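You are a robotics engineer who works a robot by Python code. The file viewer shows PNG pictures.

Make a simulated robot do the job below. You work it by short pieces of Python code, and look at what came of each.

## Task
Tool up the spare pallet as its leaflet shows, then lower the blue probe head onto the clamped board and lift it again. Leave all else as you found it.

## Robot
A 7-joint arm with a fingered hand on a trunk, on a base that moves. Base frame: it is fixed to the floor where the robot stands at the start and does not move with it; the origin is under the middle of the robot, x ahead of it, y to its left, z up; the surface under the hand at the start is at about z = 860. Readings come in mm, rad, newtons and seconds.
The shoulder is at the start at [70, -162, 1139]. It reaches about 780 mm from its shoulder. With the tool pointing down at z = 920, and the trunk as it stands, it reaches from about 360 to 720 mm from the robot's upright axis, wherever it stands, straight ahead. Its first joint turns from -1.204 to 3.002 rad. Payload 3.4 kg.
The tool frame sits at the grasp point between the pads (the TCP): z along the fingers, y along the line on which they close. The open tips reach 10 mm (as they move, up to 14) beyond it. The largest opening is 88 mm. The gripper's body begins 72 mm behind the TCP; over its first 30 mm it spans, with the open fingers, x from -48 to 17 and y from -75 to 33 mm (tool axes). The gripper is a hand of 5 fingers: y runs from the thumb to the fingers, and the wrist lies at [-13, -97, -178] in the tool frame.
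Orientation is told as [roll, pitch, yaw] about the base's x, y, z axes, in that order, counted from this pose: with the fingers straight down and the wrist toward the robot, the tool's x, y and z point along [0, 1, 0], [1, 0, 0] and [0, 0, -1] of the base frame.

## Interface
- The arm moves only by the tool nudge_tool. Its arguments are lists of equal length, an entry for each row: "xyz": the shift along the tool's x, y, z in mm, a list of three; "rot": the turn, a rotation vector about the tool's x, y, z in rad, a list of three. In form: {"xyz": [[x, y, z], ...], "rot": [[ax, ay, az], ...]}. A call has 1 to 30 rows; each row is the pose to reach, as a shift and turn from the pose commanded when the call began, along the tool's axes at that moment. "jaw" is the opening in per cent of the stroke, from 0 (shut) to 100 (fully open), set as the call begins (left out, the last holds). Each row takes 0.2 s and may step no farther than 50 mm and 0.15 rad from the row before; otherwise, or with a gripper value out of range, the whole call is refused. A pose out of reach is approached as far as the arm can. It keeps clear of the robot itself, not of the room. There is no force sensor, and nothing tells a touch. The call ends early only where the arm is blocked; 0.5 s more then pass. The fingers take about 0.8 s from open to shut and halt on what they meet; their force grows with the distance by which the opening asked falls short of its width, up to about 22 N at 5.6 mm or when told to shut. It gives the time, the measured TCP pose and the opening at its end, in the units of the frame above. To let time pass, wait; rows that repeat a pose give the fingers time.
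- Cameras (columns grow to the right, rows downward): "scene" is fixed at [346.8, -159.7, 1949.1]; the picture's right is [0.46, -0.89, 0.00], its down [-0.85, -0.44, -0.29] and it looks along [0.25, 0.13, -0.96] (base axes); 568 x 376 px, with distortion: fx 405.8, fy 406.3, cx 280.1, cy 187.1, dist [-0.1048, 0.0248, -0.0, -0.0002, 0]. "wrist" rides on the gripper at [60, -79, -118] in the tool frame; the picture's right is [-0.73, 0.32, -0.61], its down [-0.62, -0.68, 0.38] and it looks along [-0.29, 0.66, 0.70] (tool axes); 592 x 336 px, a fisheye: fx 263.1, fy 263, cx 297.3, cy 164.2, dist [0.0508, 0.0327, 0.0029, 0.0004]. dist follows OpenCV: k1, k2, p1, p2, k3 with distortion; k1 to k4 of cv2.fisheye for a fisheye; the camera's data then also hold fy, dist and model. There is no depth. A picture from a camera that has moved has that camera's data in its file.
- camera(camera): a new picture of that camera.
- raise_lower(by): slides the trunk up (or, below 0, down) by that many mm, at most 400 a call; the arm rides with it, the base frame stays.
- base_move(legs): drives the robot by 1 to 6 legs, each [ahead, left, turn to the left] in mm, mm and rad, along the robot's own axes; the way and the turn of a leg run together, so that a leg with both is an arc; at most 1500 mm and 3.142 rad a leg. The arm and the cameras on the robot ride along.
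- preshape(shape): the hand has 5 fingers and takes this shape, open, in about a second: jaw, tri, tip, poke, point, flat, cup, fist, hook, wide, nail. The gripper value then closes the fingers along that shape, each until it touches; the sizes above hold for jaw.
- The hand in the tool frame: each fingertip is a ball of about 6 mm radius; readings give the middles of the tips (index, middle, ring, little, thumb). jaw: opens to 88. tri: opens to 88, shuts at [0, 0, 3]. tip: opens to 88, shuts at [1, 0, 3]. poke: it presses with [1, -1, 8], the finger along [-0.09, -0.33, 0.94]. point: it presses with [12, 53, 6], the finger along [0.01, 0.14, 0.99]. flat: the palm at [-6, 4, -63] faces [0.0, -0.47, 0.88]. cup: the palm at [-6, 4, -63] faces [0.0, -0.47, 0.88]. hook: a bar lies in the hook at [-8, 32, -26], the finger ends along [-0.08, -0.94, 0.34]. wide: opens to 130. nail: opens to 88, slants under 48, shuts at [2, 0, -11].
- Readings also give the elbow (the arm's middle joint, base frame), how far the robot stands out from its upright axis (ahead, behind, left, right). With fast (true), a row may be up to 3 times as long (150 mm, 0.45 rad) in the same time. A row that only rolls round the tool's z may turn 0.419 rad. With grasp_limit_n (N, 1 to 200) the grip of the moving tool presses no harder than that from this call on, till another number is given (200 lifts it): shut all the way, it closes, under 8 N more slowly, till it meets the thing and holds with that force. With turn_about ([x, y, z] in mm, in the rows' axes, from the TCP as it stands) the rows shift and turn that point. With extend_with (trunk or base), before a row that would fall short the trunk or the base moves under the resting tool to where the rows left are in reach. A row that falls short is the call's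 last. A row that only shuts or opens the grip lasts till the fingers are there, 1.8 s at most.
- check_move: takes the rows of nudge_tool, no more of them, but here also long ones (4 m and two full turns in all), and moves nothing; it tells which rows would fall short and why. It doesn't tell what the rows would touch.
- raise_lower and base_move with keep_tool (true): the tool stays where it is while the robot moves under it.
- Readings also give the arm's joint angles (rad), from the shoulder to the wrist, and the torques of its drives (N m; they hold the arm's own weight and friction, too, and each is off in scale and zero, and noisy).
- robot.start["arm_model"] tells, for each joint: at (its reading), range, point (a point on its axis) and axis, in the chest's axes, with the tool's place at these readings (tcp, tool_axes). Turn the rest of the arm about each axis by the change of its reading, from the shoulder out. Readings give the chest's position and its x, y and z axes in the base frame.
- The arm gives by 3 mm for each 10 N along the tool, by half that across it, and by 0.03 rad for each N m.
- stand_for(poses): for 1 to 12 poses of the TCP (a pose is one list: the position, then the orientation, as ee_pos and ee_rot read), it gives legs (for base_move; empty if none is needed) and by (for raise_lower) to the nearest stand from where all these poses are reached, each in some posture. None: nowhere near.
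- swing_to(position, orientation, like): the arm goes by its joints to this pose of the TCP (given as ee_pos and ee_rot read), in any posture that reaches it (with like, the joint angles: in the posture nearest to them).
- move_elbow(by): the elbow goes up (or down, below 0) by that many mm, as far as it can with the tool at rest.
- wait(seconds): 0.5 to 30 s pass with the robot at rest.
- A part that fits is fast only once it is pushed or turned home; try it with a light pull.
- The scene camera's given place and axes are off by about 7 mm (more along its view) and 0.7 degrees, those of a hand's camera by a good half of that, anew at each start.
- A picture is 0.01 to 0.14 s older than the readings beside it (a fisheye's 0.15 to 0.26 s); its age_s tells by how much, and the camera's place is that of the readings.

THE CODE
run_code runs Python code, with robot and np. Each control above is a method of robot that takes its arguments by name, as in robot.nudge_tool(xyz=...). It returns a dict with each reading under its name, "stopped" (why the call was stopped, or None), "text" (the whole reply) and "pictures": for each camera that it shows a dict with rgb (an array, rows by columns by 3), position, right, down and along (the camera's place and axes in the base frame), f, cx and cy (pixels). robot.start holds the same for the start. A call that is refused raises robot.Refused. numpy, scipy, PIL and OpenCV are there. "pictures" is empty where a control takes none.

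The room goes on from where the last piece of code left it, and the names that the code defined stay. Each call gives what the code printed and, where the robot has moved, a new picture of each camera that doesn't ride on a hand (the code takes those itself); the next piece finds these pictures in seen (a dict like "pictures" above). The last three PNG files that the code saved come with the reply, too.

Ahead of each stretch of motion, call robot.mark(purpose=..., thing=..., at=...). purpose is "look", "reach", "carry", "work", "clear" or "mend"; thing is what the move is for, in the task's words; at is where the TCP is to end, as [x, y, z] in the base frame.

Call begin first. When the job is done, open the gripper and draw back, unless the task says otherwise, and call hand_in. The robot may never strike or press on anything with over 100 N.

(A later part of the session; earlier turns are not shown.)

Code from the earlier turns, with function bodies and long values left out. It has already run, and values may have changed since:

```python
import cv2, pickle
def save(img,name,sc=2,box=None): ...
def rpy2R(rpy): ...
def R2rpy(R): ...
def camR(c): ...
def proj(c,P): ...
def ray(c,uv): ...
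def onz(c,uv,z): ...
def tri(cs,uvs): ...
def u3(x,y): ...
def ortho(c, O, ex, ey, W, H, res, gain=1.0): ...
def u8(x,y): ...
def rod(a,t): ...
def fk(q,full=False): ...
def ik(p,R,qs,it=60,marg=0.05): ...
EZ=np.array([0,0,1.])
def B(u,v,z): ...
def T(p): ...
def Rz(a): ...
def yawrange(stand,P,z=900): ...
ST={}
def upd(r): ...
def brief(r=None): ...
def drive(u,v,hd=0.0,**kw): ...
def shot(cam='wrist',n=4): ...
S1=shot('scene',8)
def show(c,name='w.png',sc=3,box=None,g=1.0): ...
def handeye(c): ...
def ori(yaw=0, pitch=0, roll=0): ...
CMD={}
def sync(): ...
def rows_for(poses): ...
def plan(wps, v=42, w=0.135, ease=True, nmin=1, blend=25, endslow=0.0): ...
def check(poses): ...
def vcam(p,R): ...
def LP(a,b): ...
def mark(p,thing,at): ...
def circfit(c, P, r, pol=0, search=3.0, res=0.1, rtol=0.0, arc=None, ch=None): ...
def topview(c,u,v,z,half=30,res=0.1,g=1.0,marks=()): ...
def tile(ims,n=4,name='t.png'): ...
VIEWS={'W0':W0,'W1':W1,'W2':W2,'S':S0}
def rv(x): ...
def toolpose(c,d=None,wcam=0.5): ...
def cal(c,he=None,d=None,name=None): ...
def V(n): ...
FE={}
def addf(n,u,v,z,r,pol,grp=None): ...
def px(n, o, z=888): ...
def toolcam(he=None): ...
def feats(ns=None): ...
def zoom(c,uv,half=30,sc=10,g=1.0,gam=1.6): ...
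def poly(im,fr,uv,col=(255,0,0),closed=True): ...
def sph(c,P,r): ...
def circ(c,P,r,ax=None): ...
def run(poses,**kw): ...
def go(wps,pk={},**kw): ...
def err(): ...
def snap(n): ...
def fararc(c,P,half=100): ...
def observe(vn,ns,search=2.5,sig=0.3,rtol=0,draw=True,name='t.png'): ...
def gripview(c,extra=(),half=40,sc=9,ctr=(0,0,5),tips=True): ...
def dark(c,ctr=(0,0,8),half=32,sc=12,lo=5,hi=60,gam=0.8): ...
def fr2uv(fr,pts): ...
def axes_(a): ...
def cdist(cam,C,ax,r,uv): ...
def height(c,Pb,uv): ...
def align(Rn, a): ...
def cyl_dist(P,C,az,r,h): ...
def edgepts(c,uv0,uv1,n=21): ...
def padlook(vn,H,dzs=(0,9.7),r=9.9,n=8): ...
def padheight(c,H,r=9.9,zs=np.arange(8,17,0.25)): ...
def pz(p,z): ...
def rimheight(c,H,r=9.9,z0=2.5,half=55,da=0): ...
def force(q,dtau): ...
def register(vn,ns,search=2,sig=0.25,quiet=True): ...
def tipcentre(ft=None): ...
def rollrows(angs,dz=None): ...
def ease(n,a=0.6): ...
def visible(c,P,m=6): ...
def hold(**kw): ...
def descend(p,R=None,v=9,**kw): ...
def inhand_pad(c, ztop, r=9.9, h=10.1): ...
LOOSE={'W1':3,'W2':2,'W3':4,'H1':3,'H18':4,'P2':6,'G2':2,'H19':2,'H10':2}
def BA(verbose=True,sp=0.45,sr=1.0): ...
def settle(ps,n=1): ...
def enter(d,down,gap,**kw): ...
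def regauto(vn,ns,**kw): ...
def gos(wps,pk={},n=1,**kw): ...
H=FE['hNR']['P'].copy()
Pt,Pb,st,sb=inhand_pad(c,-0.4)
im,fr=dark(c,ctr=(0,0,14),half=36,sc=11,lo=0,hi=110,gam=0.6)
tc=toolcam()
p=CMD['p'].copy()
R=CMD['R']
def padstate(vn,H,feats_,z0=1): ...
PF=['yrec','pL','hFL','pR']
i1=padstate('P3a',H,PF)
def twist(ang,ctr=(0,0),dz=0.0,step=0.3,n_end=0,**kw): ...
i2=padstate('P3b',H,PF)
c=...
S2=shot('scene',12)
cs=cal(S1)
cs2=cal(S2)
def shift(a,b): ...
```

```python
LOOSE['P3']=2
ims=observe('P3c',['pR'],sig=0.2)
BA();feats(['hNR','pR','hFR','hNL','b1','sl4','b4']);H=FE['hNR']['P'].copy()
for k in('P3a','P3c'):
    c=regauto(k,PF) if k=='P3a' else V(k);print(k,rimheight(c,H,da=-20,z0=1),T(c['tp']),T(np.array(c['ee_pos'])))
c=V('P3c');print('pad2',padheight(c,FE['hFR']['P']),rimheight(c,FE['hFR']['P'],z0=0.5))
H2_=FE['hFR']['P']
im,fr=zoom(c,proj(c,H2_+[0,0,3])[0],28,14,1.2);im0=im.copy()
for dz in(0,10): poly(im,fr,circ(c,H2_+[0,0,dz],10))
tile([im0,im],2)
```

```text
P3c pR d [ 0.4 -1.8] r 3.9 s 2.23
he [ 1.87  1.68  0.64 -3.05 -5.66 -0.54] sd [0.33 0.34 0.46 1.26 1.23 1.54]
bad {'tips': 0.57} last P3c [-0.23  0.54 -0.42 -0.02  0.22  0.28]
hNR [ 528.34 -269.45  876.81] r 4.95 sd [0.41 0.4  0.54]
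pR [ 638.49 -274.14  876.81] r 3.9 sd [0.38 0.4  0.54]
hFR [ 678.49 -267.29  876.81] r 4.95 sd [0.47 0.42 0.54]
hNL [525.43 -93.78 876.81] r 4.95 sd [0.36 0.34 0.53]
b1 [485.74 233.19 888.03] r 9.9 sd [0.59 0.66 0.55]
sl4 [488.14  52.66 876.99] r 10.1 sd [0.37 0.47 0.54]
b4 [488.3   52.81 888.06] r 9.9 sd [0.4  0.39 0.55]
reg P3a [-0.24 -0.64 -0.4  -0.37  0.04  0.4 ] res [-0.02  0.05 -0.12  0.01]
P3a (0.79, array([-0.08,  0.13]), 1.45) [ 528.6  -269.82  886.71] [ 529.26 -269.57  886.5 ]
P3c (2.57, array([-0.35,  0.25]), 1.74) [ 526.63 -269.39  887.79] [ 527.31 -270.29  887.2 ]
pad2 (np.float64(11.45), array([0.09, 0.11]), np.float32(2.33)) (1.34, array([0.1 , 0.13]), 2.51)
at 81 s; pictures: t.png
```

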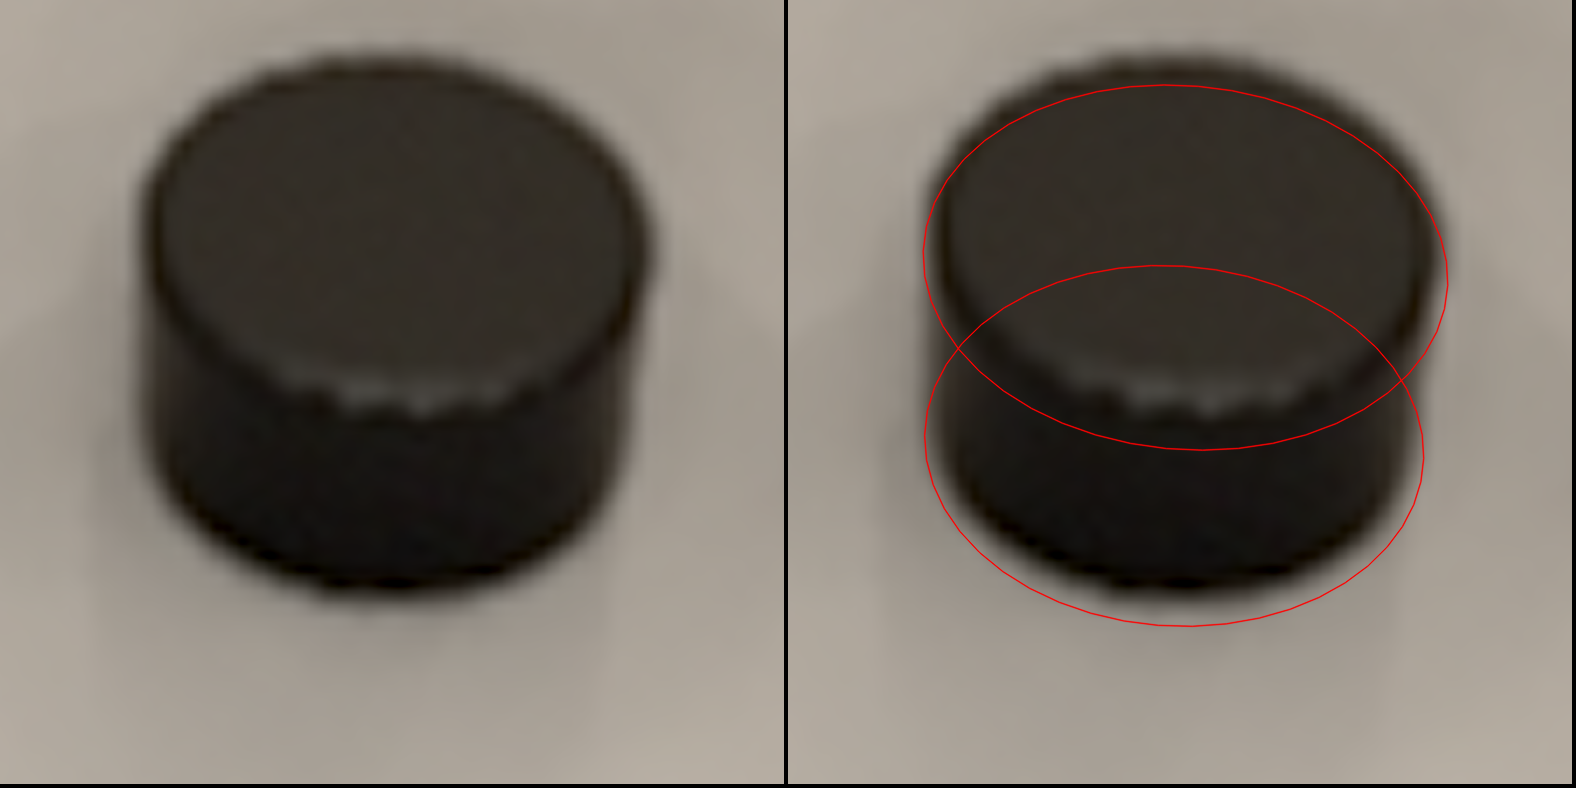

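```python
p=CMD['p'].copy();R=CMD['R']
run(settle([(pz(p,887),R),(pz(p,889.5),R),(pz(p,891),R)],2),grasp_limit_n=3)
i1=padstate('P3d',H,['pR'],z0=4);tile([i1],1)
```

```text
reg P3d [-0.8  -0.22 -0.25 -0.05  0.21 -0.04] res [0.07 0.08]
t 82.5 T [ 525.87 -269.49  892.4 ] rpyT [  0.29  -0.11 -87.59] w 11.2 stop None q [ 1.75  1.05 -2.44  1.93  0.97 -1.42  2.62] chest [ 123.12  105.95 1231.  ]
rim (6.22, array([-0.98,  0.69]), 1.53) top (np.float64(17.37), array([-0.36,  0.25]), np.float32(1.06)) tp [ 525.81 -269.61  891.91] tp-cmd [-1.47  0.63  0.91] [9.15, -1.38, 2.97, -0.31, -0.3, -0.41, -0.02] (array([1.3 , 0.15]), np.float64(14.265968485868006))
at 83 s; pictures: scene, t.png
```

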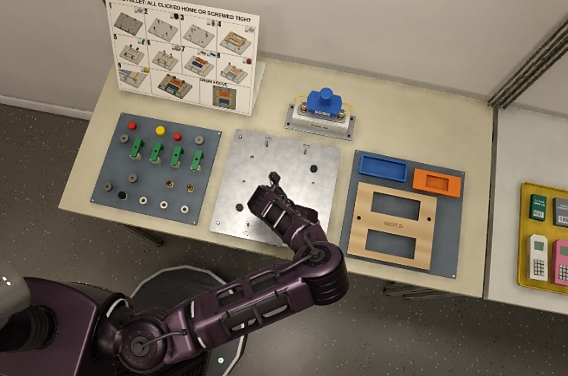

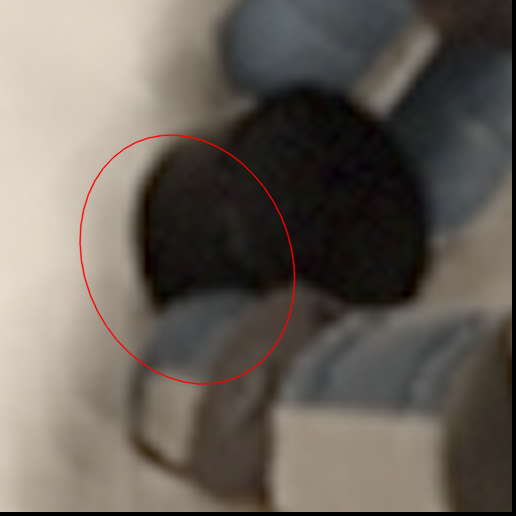

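```python
p=CMD['p'].copy();R=CMD['R']
run([(pz(p,887.5),R),(pz(p,884),R)],grasp_limit_n=5)
mark('clear','black pad 3',pz(p,925))
run([(pz(p,886),R),(pz(p,888),R),(pz(p,897),R)],jaw=36)
g=FE['b1']['P'];R1=ori(30)
mark('reach','black pad 4',g)
gos([(pz(p,942)+B(5,10,0),R),(B(520,-20,945),ori(-15)),(pz(g,938)+B(5,-45,0),R1),(pz(g,920),R1),(pz(g,905),R1)],pk=dict(blend=16),n=2)
brief();c=snap('P4')
ims=observe('P4',['b1','n2'],sig=0.22);BA();tile(ims,4)
c=V('P4');print(T(c['tp']),T(CMD['p']),T(FE['b1']['P']))
```

```text
would fall short: row 2, 3, 4 (row 2: joint 3, 6 at its end (1 is at the shoulder); short by 15.0 mm and 0.0 rad; another posture of the arm reaches the last pose; with extend_with the robot looks for a place from which the rows are in reach)
fingertips at the last pose, as now bent (base frame): [[419.0, 372.0, 902.0], [429.0, 361.0, 902.0], [419.0, 332.0, 955.0], [425.0, 325.0, 960.0], [393.0, 334.0, 902.0]]
Traceback (most recent call last):
  File "code60", line 8, in <module>
    gos([(pz(p,942)+B(5,10,0),R),(B(520,-20,945),ori(-15)),(pz(g,938)+B(5,-45,0),R1),(pz(g,920),R1),(pz(g,905),R1)],pk=dict(blend=16),n=2)
    ~~~^^^^^^^^^^^^^^^^^^^^^^^^^^^^^^^^^^^^^^^^^^^^^^^^^^^^^^^^^^^^^^^^^^^^^^^^^^^^^^^^^^^^^^^^^^^^^^^^^^^^^^^^^^^^^^^^^^^^^^^^^^^^^^^^^^^
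  File "code52", line 8, in gos
    if 'would fall short' in t: print(t);raise RuntimeError('short')
                                         ^^^^^^^^^^^^^^^^^^^^^^^^^^^
RuntimeError: short
at 84 s; pictures: scene
```

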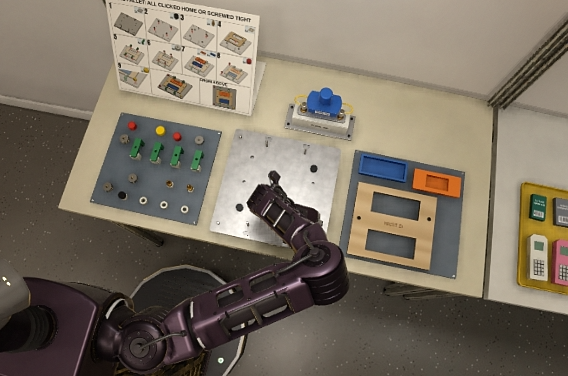

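```python
gos([(pz(p,940)+B(8,5,0),ori(-55)),(B(530,-60,945),ori(0)),(pz(g,938)+B(5,-45,0),R1),(pz(g,920),R1),(pz(g,905),R1)],pk=dict(blend=16),n=2)
brief();c=snap('P4')
ims=observe('P4',['b1','n2'],sig=0.22);BA();tile(ims,4)
c=V('P4');print(T(c['tp']),T(CMD['p']),T(FE['b1']['P']))
```

```text
t 89.9 T [485.4  231.66 905.  ] rpyT [ 0.17  0.29 30.15] w 30.4 stop None q [ 1.48  0.08 -2.05  2.07  0.56 -1.26  1.79] chest [ 123.31  108.59 1227.8 ]
P4 b1 d [ 0.24 -1.11] r 9.9 s 1.53
P4 n2 d [ 0.23 -1.09] r 12.7 s 1.16
he [ 1.87  1.71  0.75 -3.39 -5.88 -0.49] sd [0.32 0.34 0.45 1.23 1.18 1.27]
bad {'tips': 0.57} last P4 [-0.17  0.35 -0.05  0.03  0.02  0.02]
[485.45 231.85 905.22] [485.74 233.19 905.  ] [485.72 232.53 888.26]
at 90 s; pictures: scene, t.png
```

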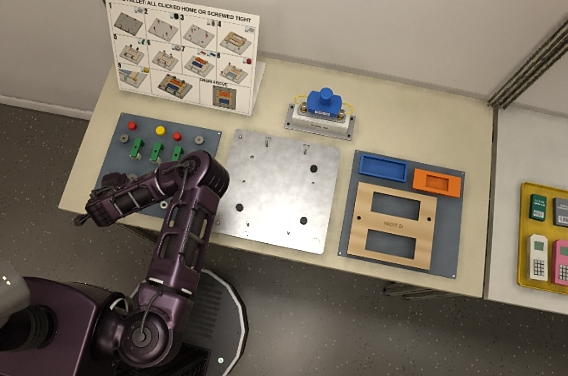

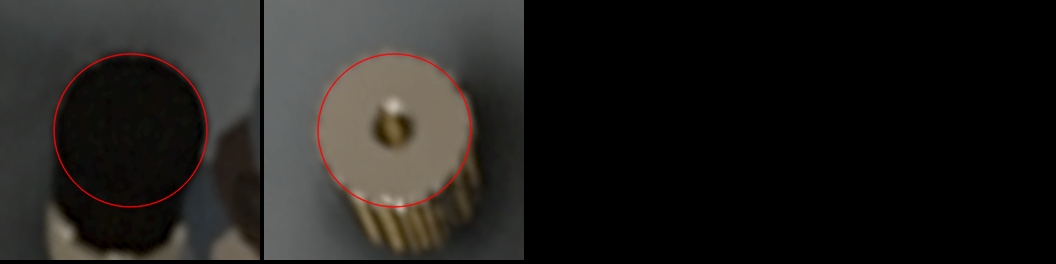

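```python
c=V('P4');R=CMD['R'];bias=c['tp']-CMD['p'];g=FE['b1']['P']-R@np.array([0.6,0,0])
descend(g-bias*[0.7,0.7,0]+[0,0,-0.6])
hold(jaw=0,grasp_limit_n=5);brief();zt=ST['ee_pos'][2]-FE['b1']['P'][2]
H=FE['hFL']['P'].copy();R2=ori(20);ph=pz(H-R2@np.array([0.8,-0.2,0]),903)
mark('carry','black pad 4',pz(H,888))
p=CMD['p']
gos([(p+[0,0,24],R),(p+B(15,-25,64),R),(pz(ph+B(-25,42,0),950),R2),(pz(ph,922),R2),(ph,R2)],pk=dict(v=40,blend=14),n=2)
brief();print(tipcentre(),zt)
VIEWS['P4h']=shot(n=8);c=V('P4h');show(c)
a0=fararc(c,H,0)[0]+180
P,r_,s=circfit(c,H,4.95,1,2.5,arc=(a0-80,a0+80));FE['hFL']['obs']['P4h']=(proj(c,P)[0],0.25);print(T(P-H))
observe('P4h',[n for n in['pL','n4','g4','s2'] if visible(c,FE[n]['P'])],sig=0.3,draw=False)
BA();c=V('P4h');H=FE['hFL']['P'].copy()
Pt,Pb,st,sb=inhand_pad(c,-0.5);print('top',T(Pt-H),st,'bot',T(Pb-H),sb,'tp-cmd',T(c['tp']-CMD['p']))
im,fr=dark(c,ctr=(0,0,14),half=36,sc=11,lo=0,hi=110,gam=0.6);poly(im,fr,circ(c,H,5),(0,0,255));poly(im,fr,circ(c,Pt,9.9));poly(im,fr,circ(c,Pb,9.9));tile([im],1)
```

```text
t 92.6 T [485.38 231.98 887.4 ] rpyT [ 0.17  0.29 30.15] w 13.3 stop None q [ 1.44  0.07 -2.07  2.03  0.52 -1.25  1.78] chest [ 122.94  108.37 1227.8 ]
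t 96.6 T [674.21 -91.83 904.3 ] rpyT [ 0.11  0.11 20.07] w 14.7 stop None q [ 1.58  0.87 -2.13  1.65  0.97 -0.5   0.86] chest [ 123.6   107.37 1231.1 ]
(array([1.31, 1.82]), np.float64(13.852668609996112)) -0.8574589849121139
[0.44 0.25 0.  ]
P4h pL d [-0.21  0.24] r 3.9 s 1.64
P4h n4 d [0.99 1.59] r 12.7 s 0.92
P4h g4 d [0.46 1.87] r 3.0 s 1.9
P4h s2 d [2.4  1.22] r 3.0 s 0.93
he [ 1.74  1.69  0.89 -3.81 -5.9  -1.11] sd [0.3  0.32 0.44 1.17 1.11 1.19]
bad {'tips': 0.58} last P4h [ 0.16 -0.36 -1.   -0.53 -0.02  0.2 ]
top [ 1.53  0.61 26.85] 1.1408057 bot [ 1.24  0.18 16.75] 1.5467881 tp-cmd [-0.89 -0.65  0.31]
at 97 s; pictures: scene, w.png, t.png
```

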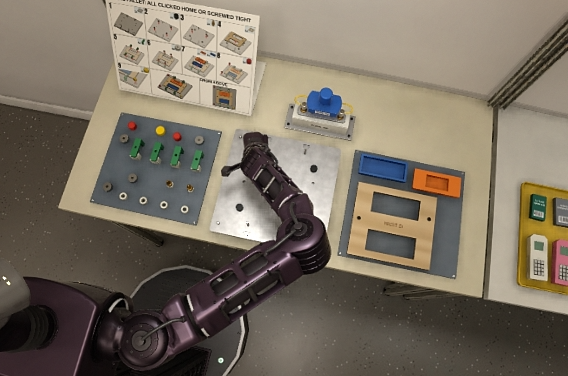

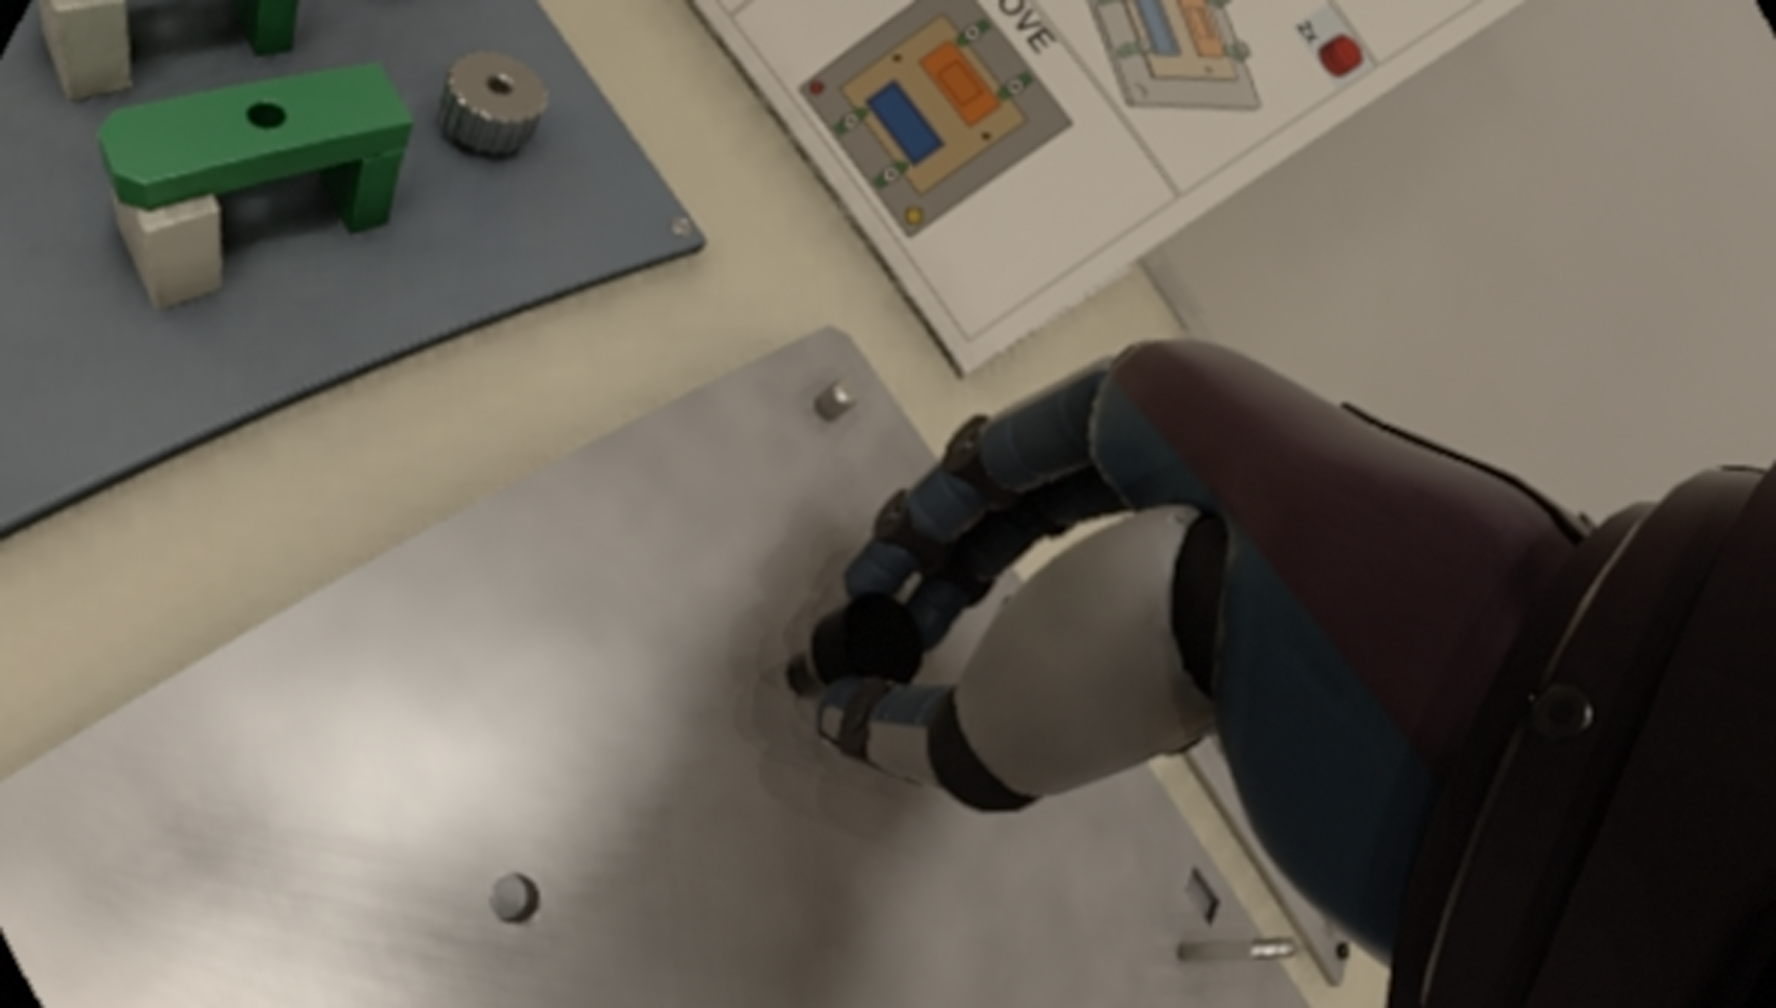

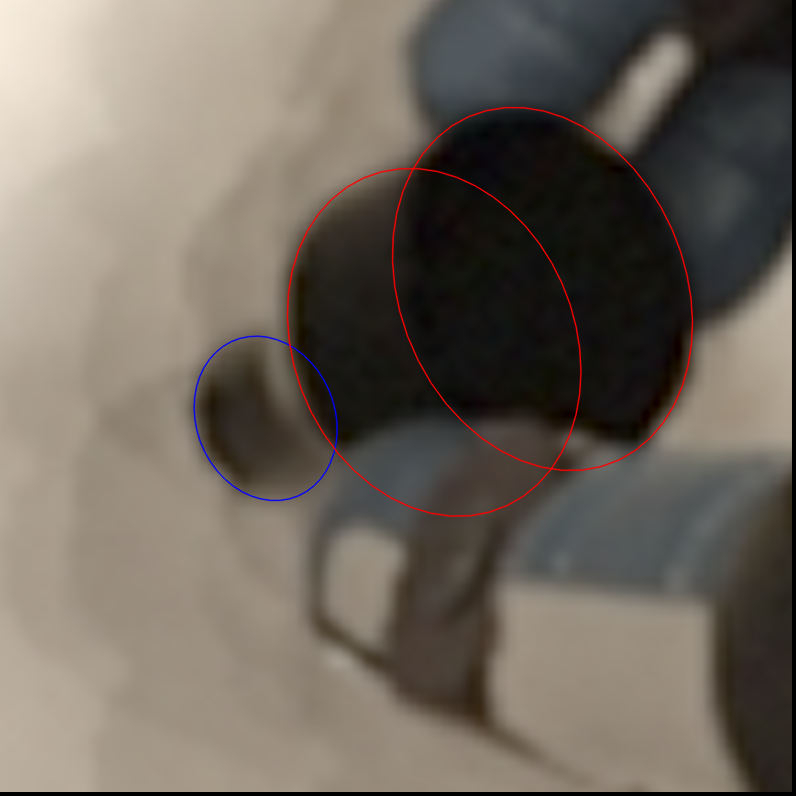

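```python
enter(B(-1.1,0,0),9.5,5.5)
VIEWS['P4i']=shot(n=6);c=regauto('P4i',['pL','g4']);brief()
Pt,Pb,st,sb=inhand_pad(c,-0.5);print('top',T(Pt-H),st,'bot',T(Pb-H),sb,'tp-cmd',T(c['tp']-CMD['p']))
im,fr=dark(c,ctr=(0,0,14),half=36,sc=11,lo=0,hi=110,gam=0.6);poly(im,fr,circ(c,H,5),(0,0,255));poly(im,fr,circ(c,Pt,9.9));poly(im,fr,circ(c,Pb,9.9));tile([im],1)
ims=[]
for k,pt in [('P3',(1180,903)),('H10',(860,210)),('H1',(805,262)),('W2',(760,622))]:
    ims.append(zoom(V(k),u3(*pt),26,12,1.2)[0])
tile(ims,2,'t2.png')
```

```text
reg P4i [0.42 0.66 0.57 0.24 0.1  0.34] res [ 0.11 -0.07 -0.09 -0.07]
t 98.0 T [673.75 -94.29 894.3 ] rpyT [ 0.11  0.   19.84] w 14.1 stop None q [ 1.55  0.87 -2.12  1.63  0.94 -0.48  0.88] chest [ 123.57  107.27 1231.1 ]
top [ 0.92  0.67 18.5 ] 1.109767 bot [0.05 0.24 8.4 ] 1.3923913 tp-cmd [-0.44 -0.47  1.46]
at 98 s; pictures: scene, t.png, t2.png
```

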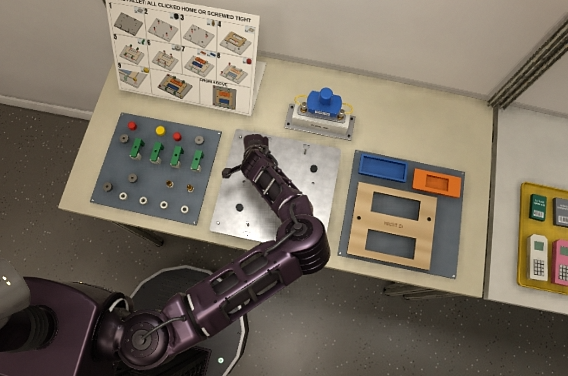

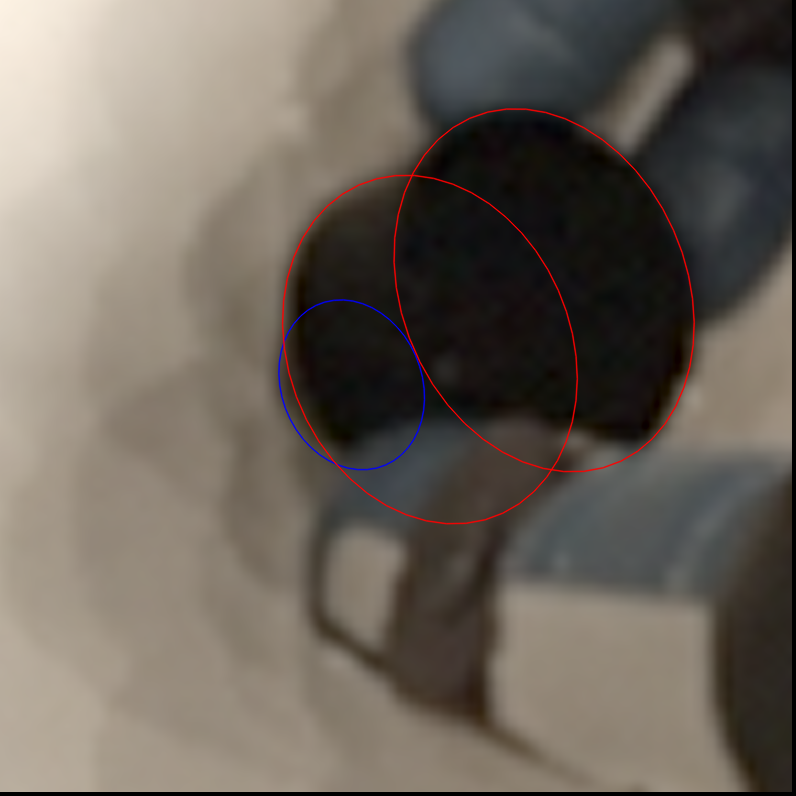

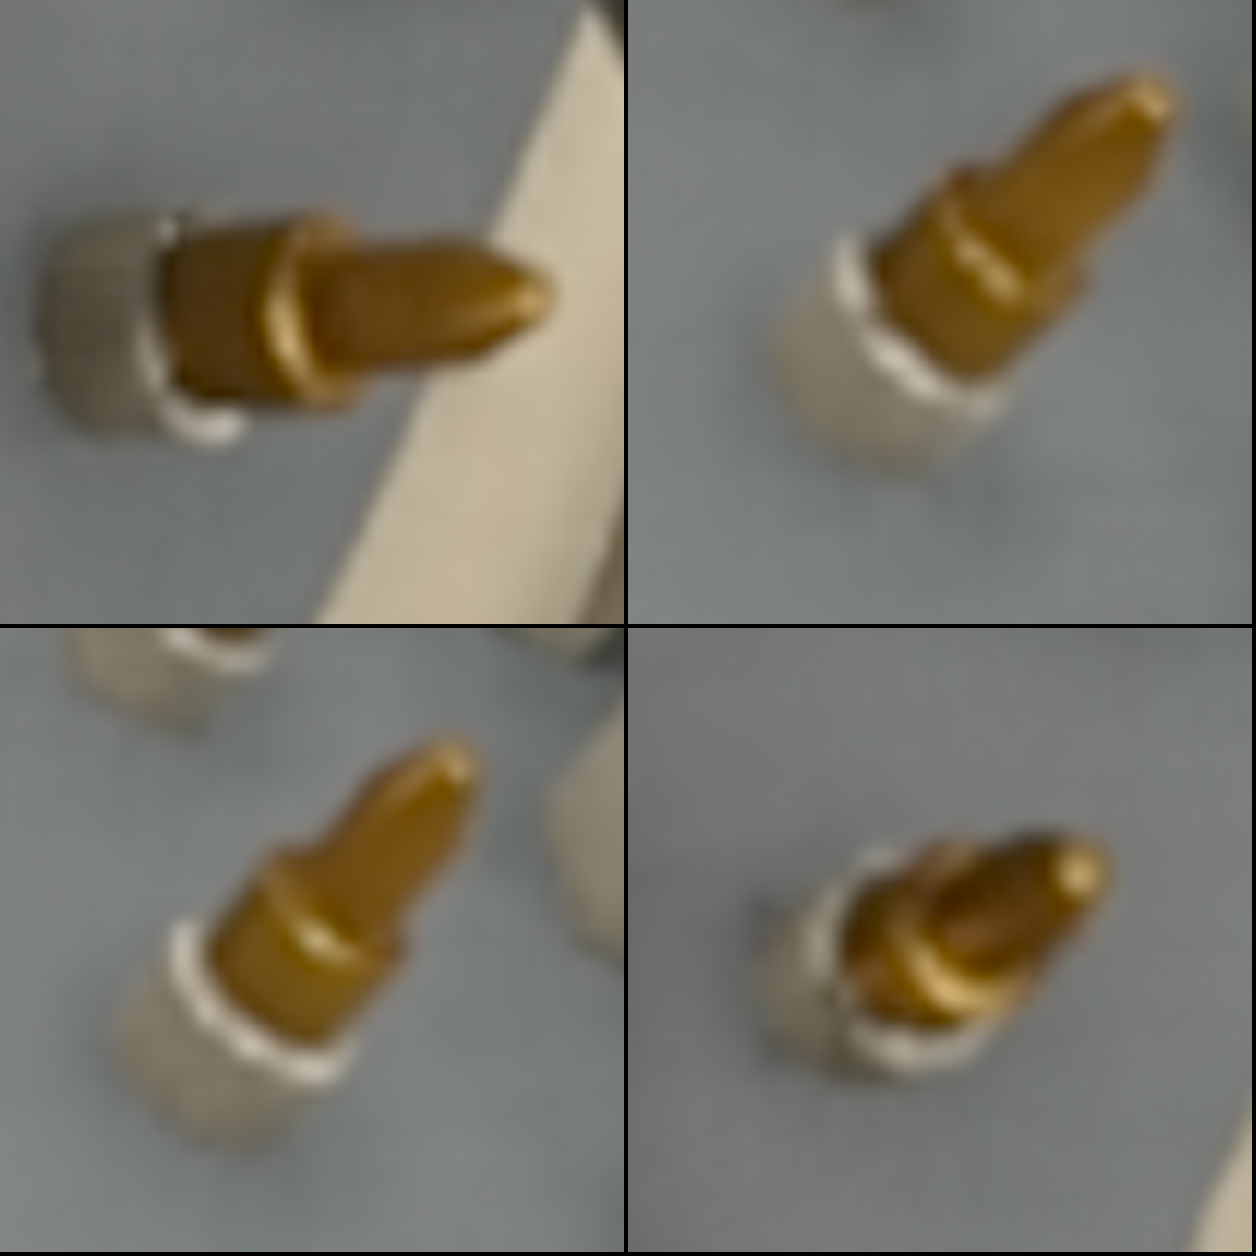

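```python
mark('work','black pad 4',pz(H,887))
p=CMD['p'].copy();R=CMD['R']
run([(pz(p,889),R),(pz(p,885.5),R),(pz(p,883),R)],grasp_limit_n=6)
i1=padstate('P4s',H,['pL','g4'])
def z2uv(pt,xy,half=26,sc=12):
    uv=u3(*pt);return np.array([round(uv[0])-half+xy[0]/sc,round(uv[1])-half+xy[1]/sc])
cs=[V('P3'),V('H10'),V('H1'),V('W2')]
uvs=[z2uv((1180,903),(535,297)),z2uv((860,210),(1150-628,95)),z2uv((805,262),(455,760-628)),z2uv((760,622),(1080-628,868-628))]
P,e=tri(cs,uvs);print('tip',T(P),e);PIN=[P]
P,e=tri([V('W2'),V('H1'),V('W1'),V('W0')],[u3(636,484),u3(812,129),u3(493,803),u3(145,274)]);print(T(P),e);PIN.append(P)
def pinmodel(im,fr,c,base,ax=None):
    az=EZ if ax is None else ax
    for z,r_ in [(0,7),(11.5,7),(11.5,4.75),(24,4.75),(32,2)]: poly(im,fr,circ(c,base+az*z,r_))
ims=[]
for c,pt in zip(cs,[(1180,903),(860,210),(805,262),(760,622)]):
    im,fr=zoom(c,u3(*pt),26,12,1.2);pinmodel(im,fr,c,pz(PIN[0],877));poly(im,fr,circ(c,pz(PIN[0],877),9),(0,255,0));ims.append(im)
tile(ims,2)
```

```text
reg P4s [ 0.38 -0.78  0.34  0.24  0.31 -0.85] res [-0.06  0.13  0.18 -0.05]
t 98.8 T [674.86 -91.69 887.1 ] rpyT [-0.   -0.17 19.95] w 12.7 stop None q [ 1.52  0.86 -2.11  1.61  0.92 -0.48  0.89] chest [ 121.35  107.45 1231.1 ]
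rim (0.61, array([0.19, 0.61]), 1.37) top (np.float64(11.33), array([0.33, 1.08]), np.float32(0.95)) tp [674.79 -92.58 887.21] tp-cmd [-0.32 -0.59  4.21] [8.61, -0.4, 2.69, 1.02, 0.19, 0.18, 0.04] (array([1.77, 1.18]), np.float64(14.255667315428147))
tip [547.99  53.72 904.74] [0.13459564529156562, 0.06087498492379764, 0.07318773907399681, 0.18779977541446147]
[547.72 114.13 902.03] [0.5688804430178778, 0.3454643847721428, 0.8419056075286435, 0.4916650195118123]
at 99 s; pictures: scene, t.png
```

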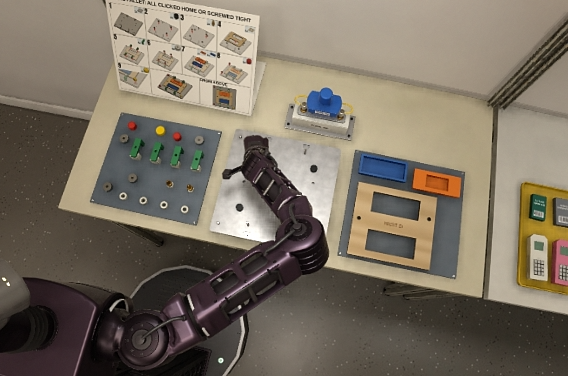

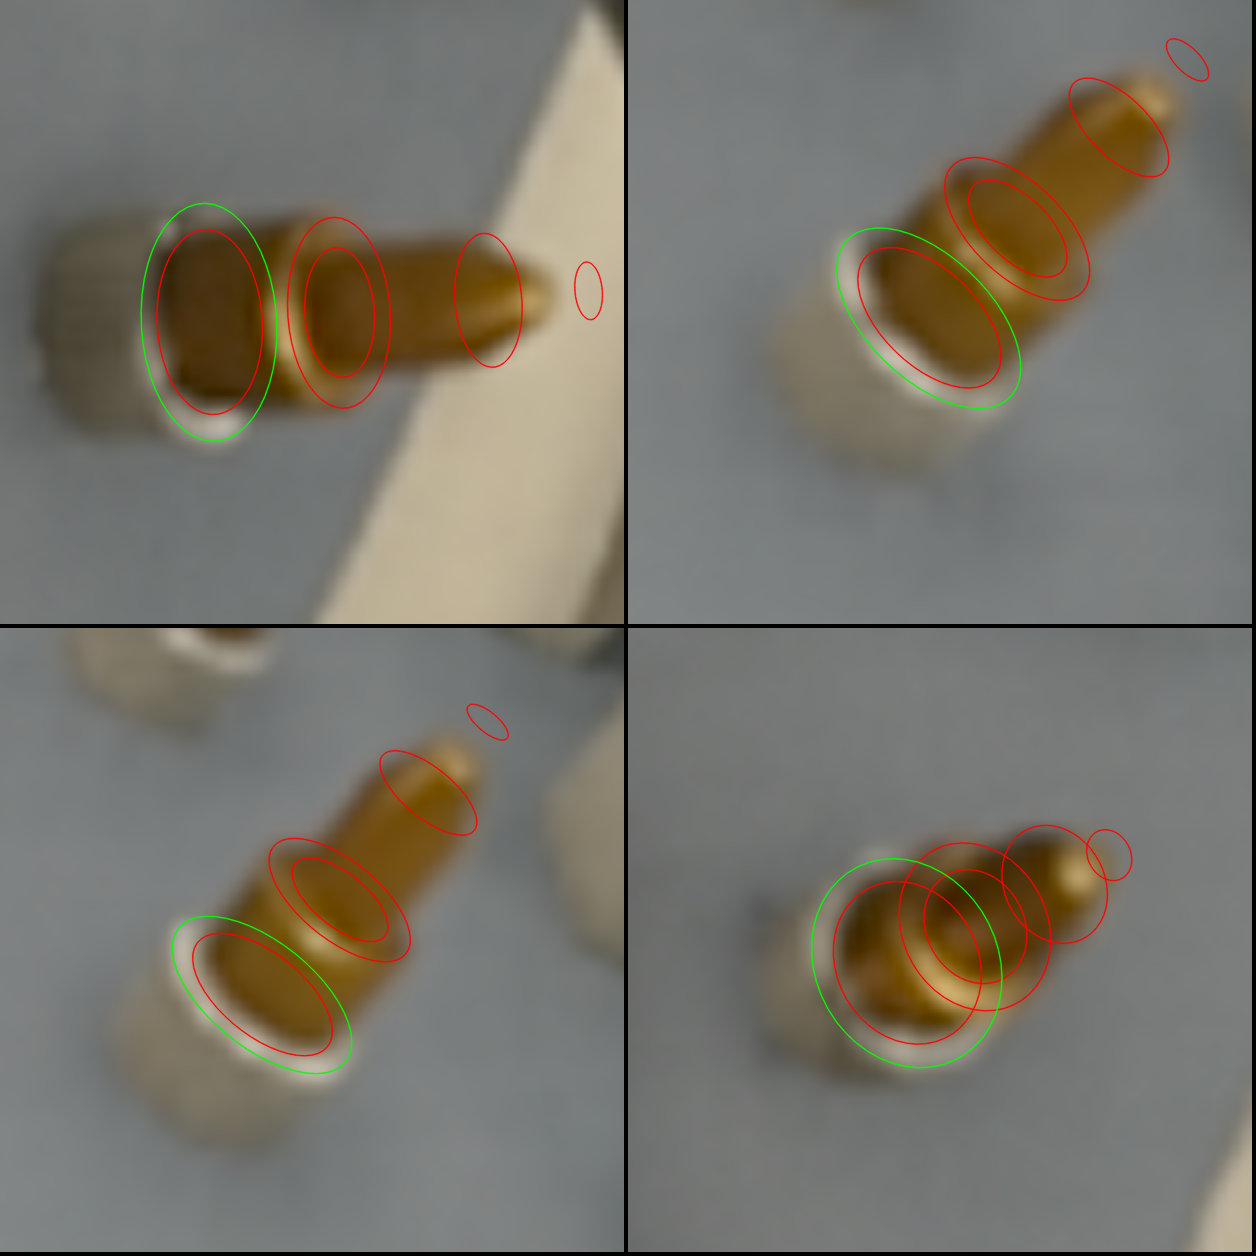

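```python
p=CMD['p'].copy();R=CMD['R']
mark('clear','black pad 4',pz(p,925))
run([(pz(p,886),R),(pz(p,888),R),(pz(p,897),R)],jaw=36)
g=pz(PIN[0],888);R1=ori(10)
mark('reach','brass pin 1',g)
gos([(pz(p,940)+B(-8,8,0),R),(pz(g,942)+B(15,-20,0),R1),(pz(g,925),R1),(pz(g,908),R1)],pk=dict(blend=16),n=2)
brief();c=snap('N1');show(c)
def pinmodel(im,fr,c,base,ax=None,col=(255,0,0)):
    az=EZ if ax is None else ax
    for z,r_ in [(0,7),(11,7),(22,4.8),(28.7,2)]: poly(im,fr,circ(c,base+az*z,r_),col)
im,fr=dark(c,ctr=(0,0,14),half=36,sc=11,lo=0,hi=110,gam=0.6);im0=im.copy();pinmodel(im,fr,c,pz(PIN[0],877));tile([im0,im],2)
```

```text
t 101.9 T [546.42  52.57 908.2 ] rpyT [ 0.06 -0.17  9.69] w 31.8 stop None q [ 1.42  0.66 -1.99  2.22  0.47 -1.27  1.71] chest [ 122.92  107.55 1228.6 ]
at 102 s; pictures: scene, w.png, t.png
```

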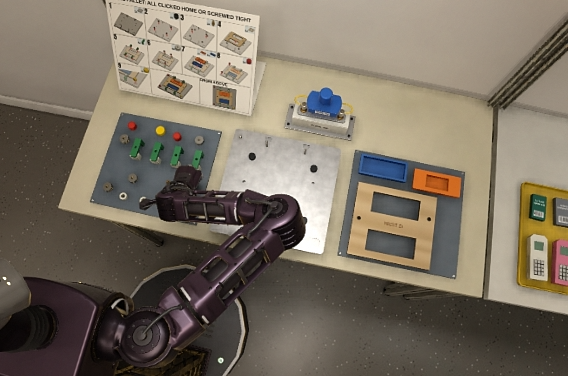

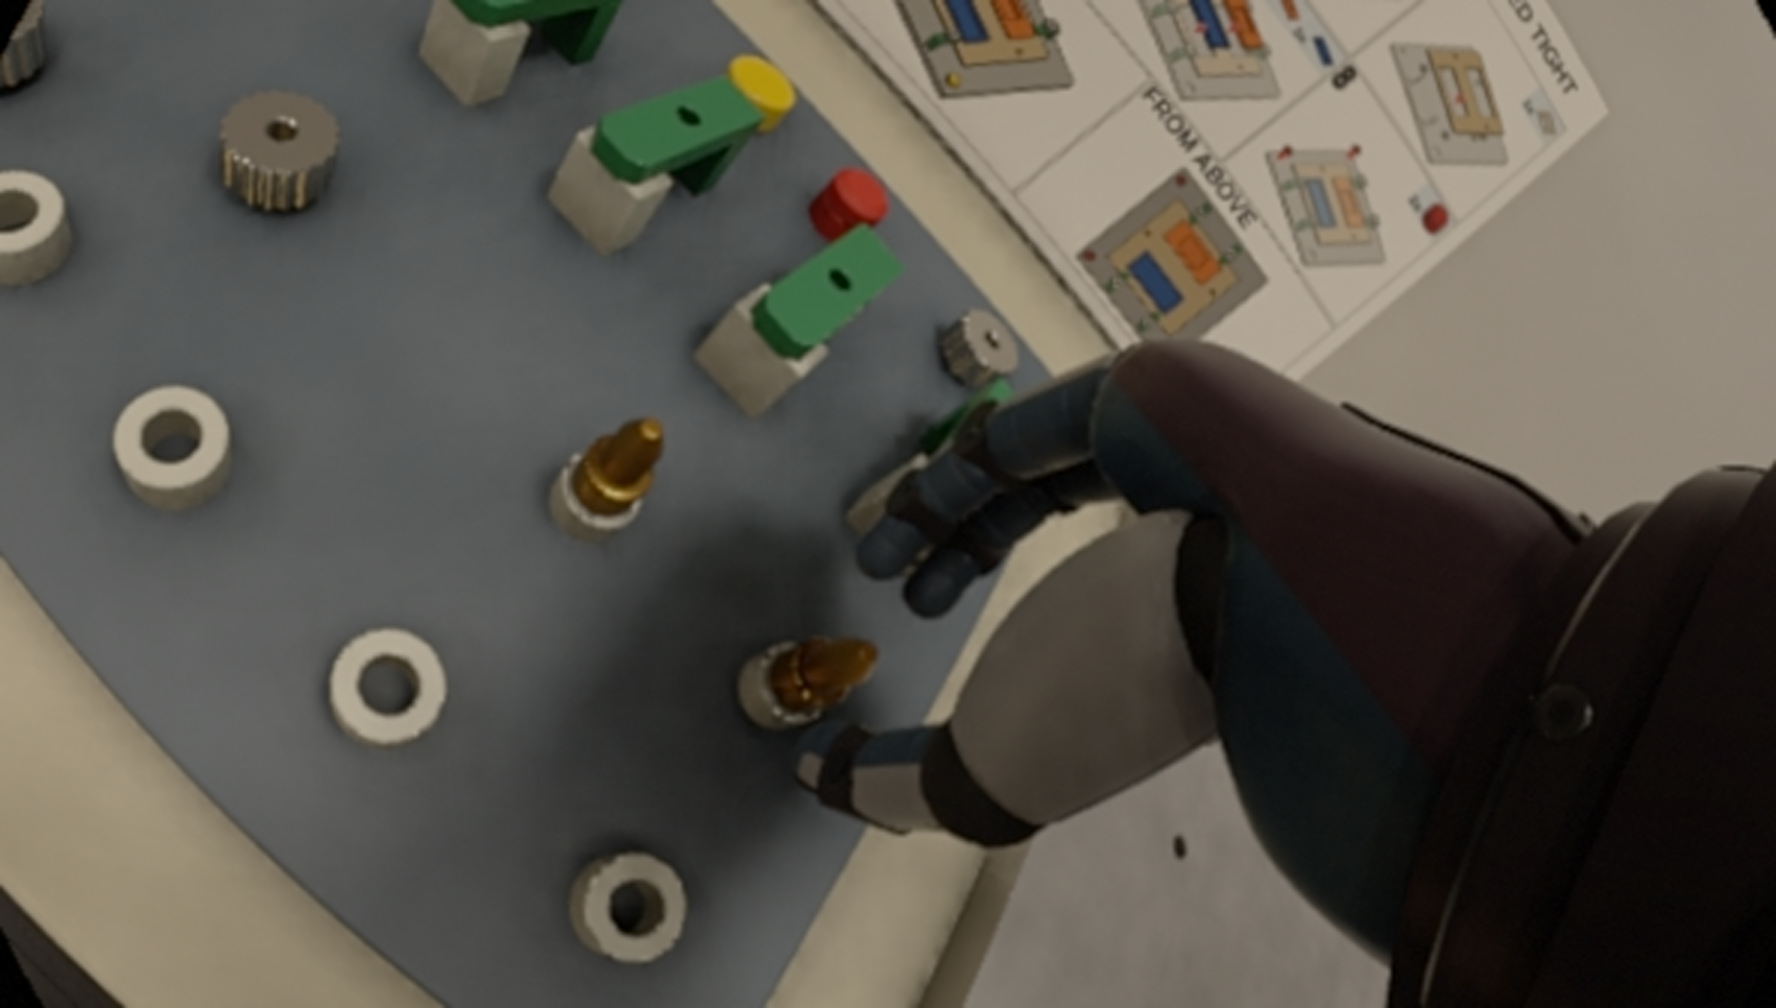

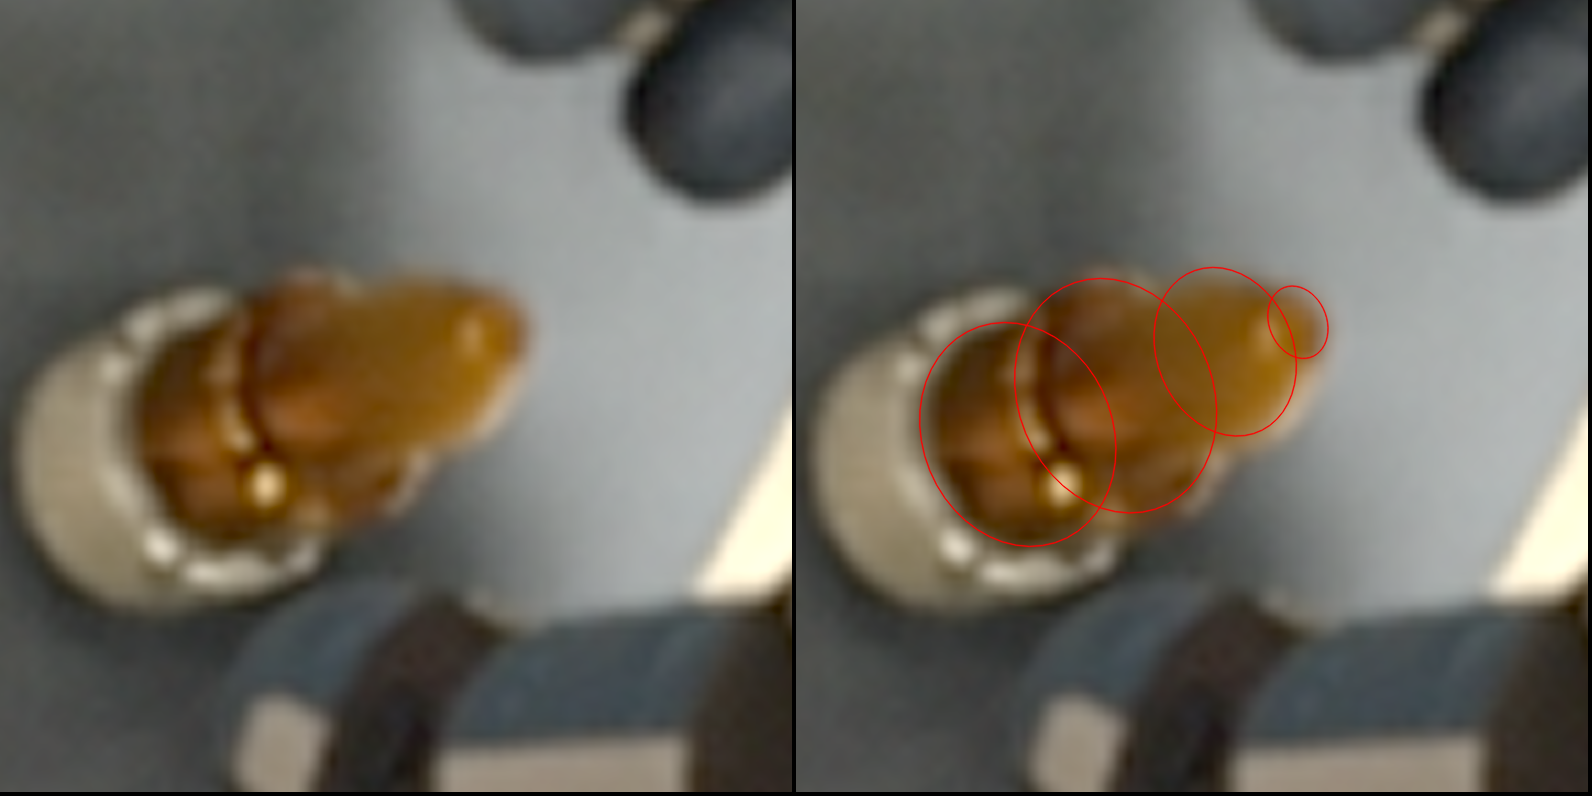

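```python
for k,b in(('sl3','b3'),('sl2','b2'),('sl1','b1')): addf(k,*T(FE[b]['P'])[:2],FE['sl4']['P'][2],10.1,-1,'sl')
FE['sl4']['grp']='sl'
for k in('sl1','sl2','sl3','sl4'): FE[k]['far']=True
ims=observe('N1',['sl4','sl3','n3','g2','g3'],sig=0.25)+observe('P3',['sl3'],sig=0.3)
BA();c=V('N1')
BR=[1,-0.2,-0.8]
def brassness(c):
    a=c['rgbf'];o=dict(c);x=(a[...,0]-a[...,2])/(a[...,0]+a[...,2]+6);o['rgbf']=np.repeat((np.clip(x,0,0.7)*300)[...,None],3,2).astype(np.float32);return o
def pinfit(c,base):
    cb=brassness(c);a=fararc(c,base,0)[0]
    Pb,_,sb=circfit(cb,base+[0,0,0.7],7.3,-1,2.5,arc=(a+180-70,a+180+70),ch=[0.03,0,0])
    Pt,_,st=circfit(cb,base+[0,0,28],2.4,-1,3,arc=(a-75,a+75),ch=[0.03,0,0])
    return Pb,Pt,sb,st
Pb,Pt,sb,st=pinfit(c,pz(PIN[0],877));print(T(Pb),T(Pt),sb,st,T(c['tp']-CMD['p']))
PbB,PtB,sb,st=pinfit(c,pz(PIN[1],877));print(T(PbB),T(PtB),sb,st);PIN[1]=(PbB+PtB)/2
R=CMD['R'];bias=c['tp']-CMD['p'];g=pz((Pb+Pt)/2,887.7)-R@np.array([0.6,0,0])
descend(g-bias*[0.7,0.7,0])
hold(jaw=0,grasp_limit_n=4);brief();print(ST['fingertips'],tipcentre());ZB=ST['ee_pos'][2]-877
c=snap('N1g');im,fr=dark(c,ctr=(0,0,5),half=36,sc=11,lo=0,hi=110,gam=0.6);tile([im],1)
```

```text
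N1 sl4 d [-0.46  0.14] r 10.1 s 1.93
N1 sl3 d [-0.81 -0.33] r 10.1 s 2.07
N1 n3 d [-0.67 -0.13] r 12.7 s 0.87
N1 g2 d [-0.28 -0.02] r 3.0 s 1.86
N1 g3 d [-0.35  0.  ] r 3.0 s 1.91
P3 sl3 d [-0.29  0.45] r 10.1 s 1.83
he [ 1.79  1.71  0.87 -3.58 -6.13 -1.19] sd [0.3  0.32 0.44 1.14 1.08 1.15]
bad {'tips': 0.56} last N1 [ 0.39  0.22 -0.05 -0.03  0.14 -0.39]
[548.67  53.13 877.7 ] [547.58  53.95 905.  ] 2.0209923 2.0728135 [-0.79 -1.02  1.02]
[548.15 113.76 877.7 ] [546.7  113.34 905.  ] 2.1574466 2.0039513
t 104.7 T [548.27  54.04 889.1 ] rpyT [ 0.06 -0.11  9.69] w 7.7 stop None q [ 1.37  0.65 -2.    2.17  0.41 -1.24  1.71] chest [ 122.95  107.65 1228.6 ]
[[6.7, 8.7, 2.7], [-7.7, 9.2, 3.1], [-20.7, -5.8, -50.0], [-29.9, -7.1, -54.8], [0.1, -12.2, 2.8]] (array([-0.83, -0.42]), np.float64(11.820536813239181))
at 105 s; pictures: scene, t.png
```

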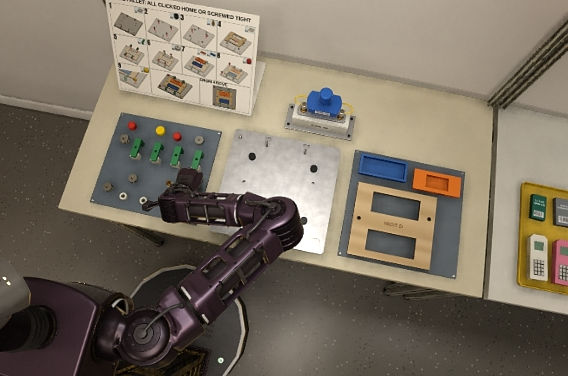

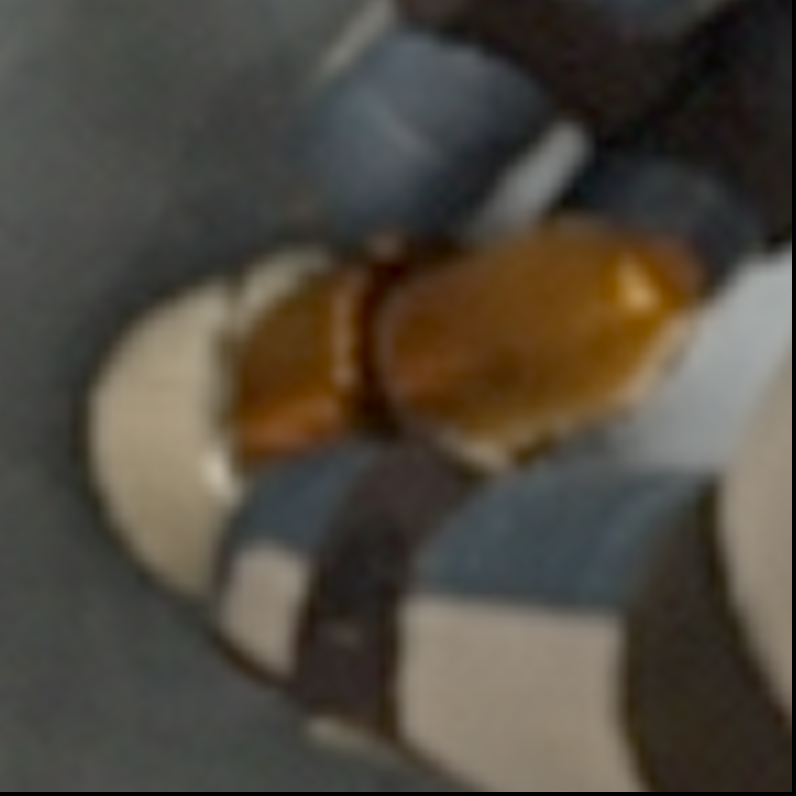

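```python
H=FE['pL']['P'].copy();R2=ori(10);ph=pz(H-R2@np.array([0.6,0,0]),905)
mark('carry','brass pin 1',pz(H,889))
p=CMD['p'].copy();R=CMD['R']
gos([(p+[0,0,24],R),(p+B(8,-25,42),R),(pz(ph+B(-10,28,0),930),R2),(pz(ph,918),R2),(ph,R2)],pk=dict(v=28,blend=10),n=2)
brief();print(ST['fingertips'],tipcentre())
VIEWS['N1h']=shot(n=8);c=V('N1h');show(c)
im,fr=dark(c,ctr=(0,0,10),half=40,sc=10,lo=0,hi=110,gam=0.6);im0=im.copy();poly(im,fr,circ(c,H,4),(0,0,255));pinmodel(im,fr,c,c['tp']+c['tR']@np.array([0.6,0,12]));tile([im0,im],2)
```

```text
t 107.1 T [600.19 -86.38 904.9 ] rpyT [ 0.06 -0.11  9.69] w 7.8 stop None q [ 1.5   1.03 -2.05  2.02  0.56 -0.81  1.33] chest [ 122.9   107.45 1233.4 ]
[[6.7, 8.7, 2.7], [-7.8, 8.8, 4.3], [-20.2, -4.9, -50.5], [-31.0, -5.0, -55.8], [0.1, -11.9, 2.2]] (array([-0.61, -0.31]), np.float64(11.607451680115963))
at 107 s; pictures: scene, w.png, t.png
```

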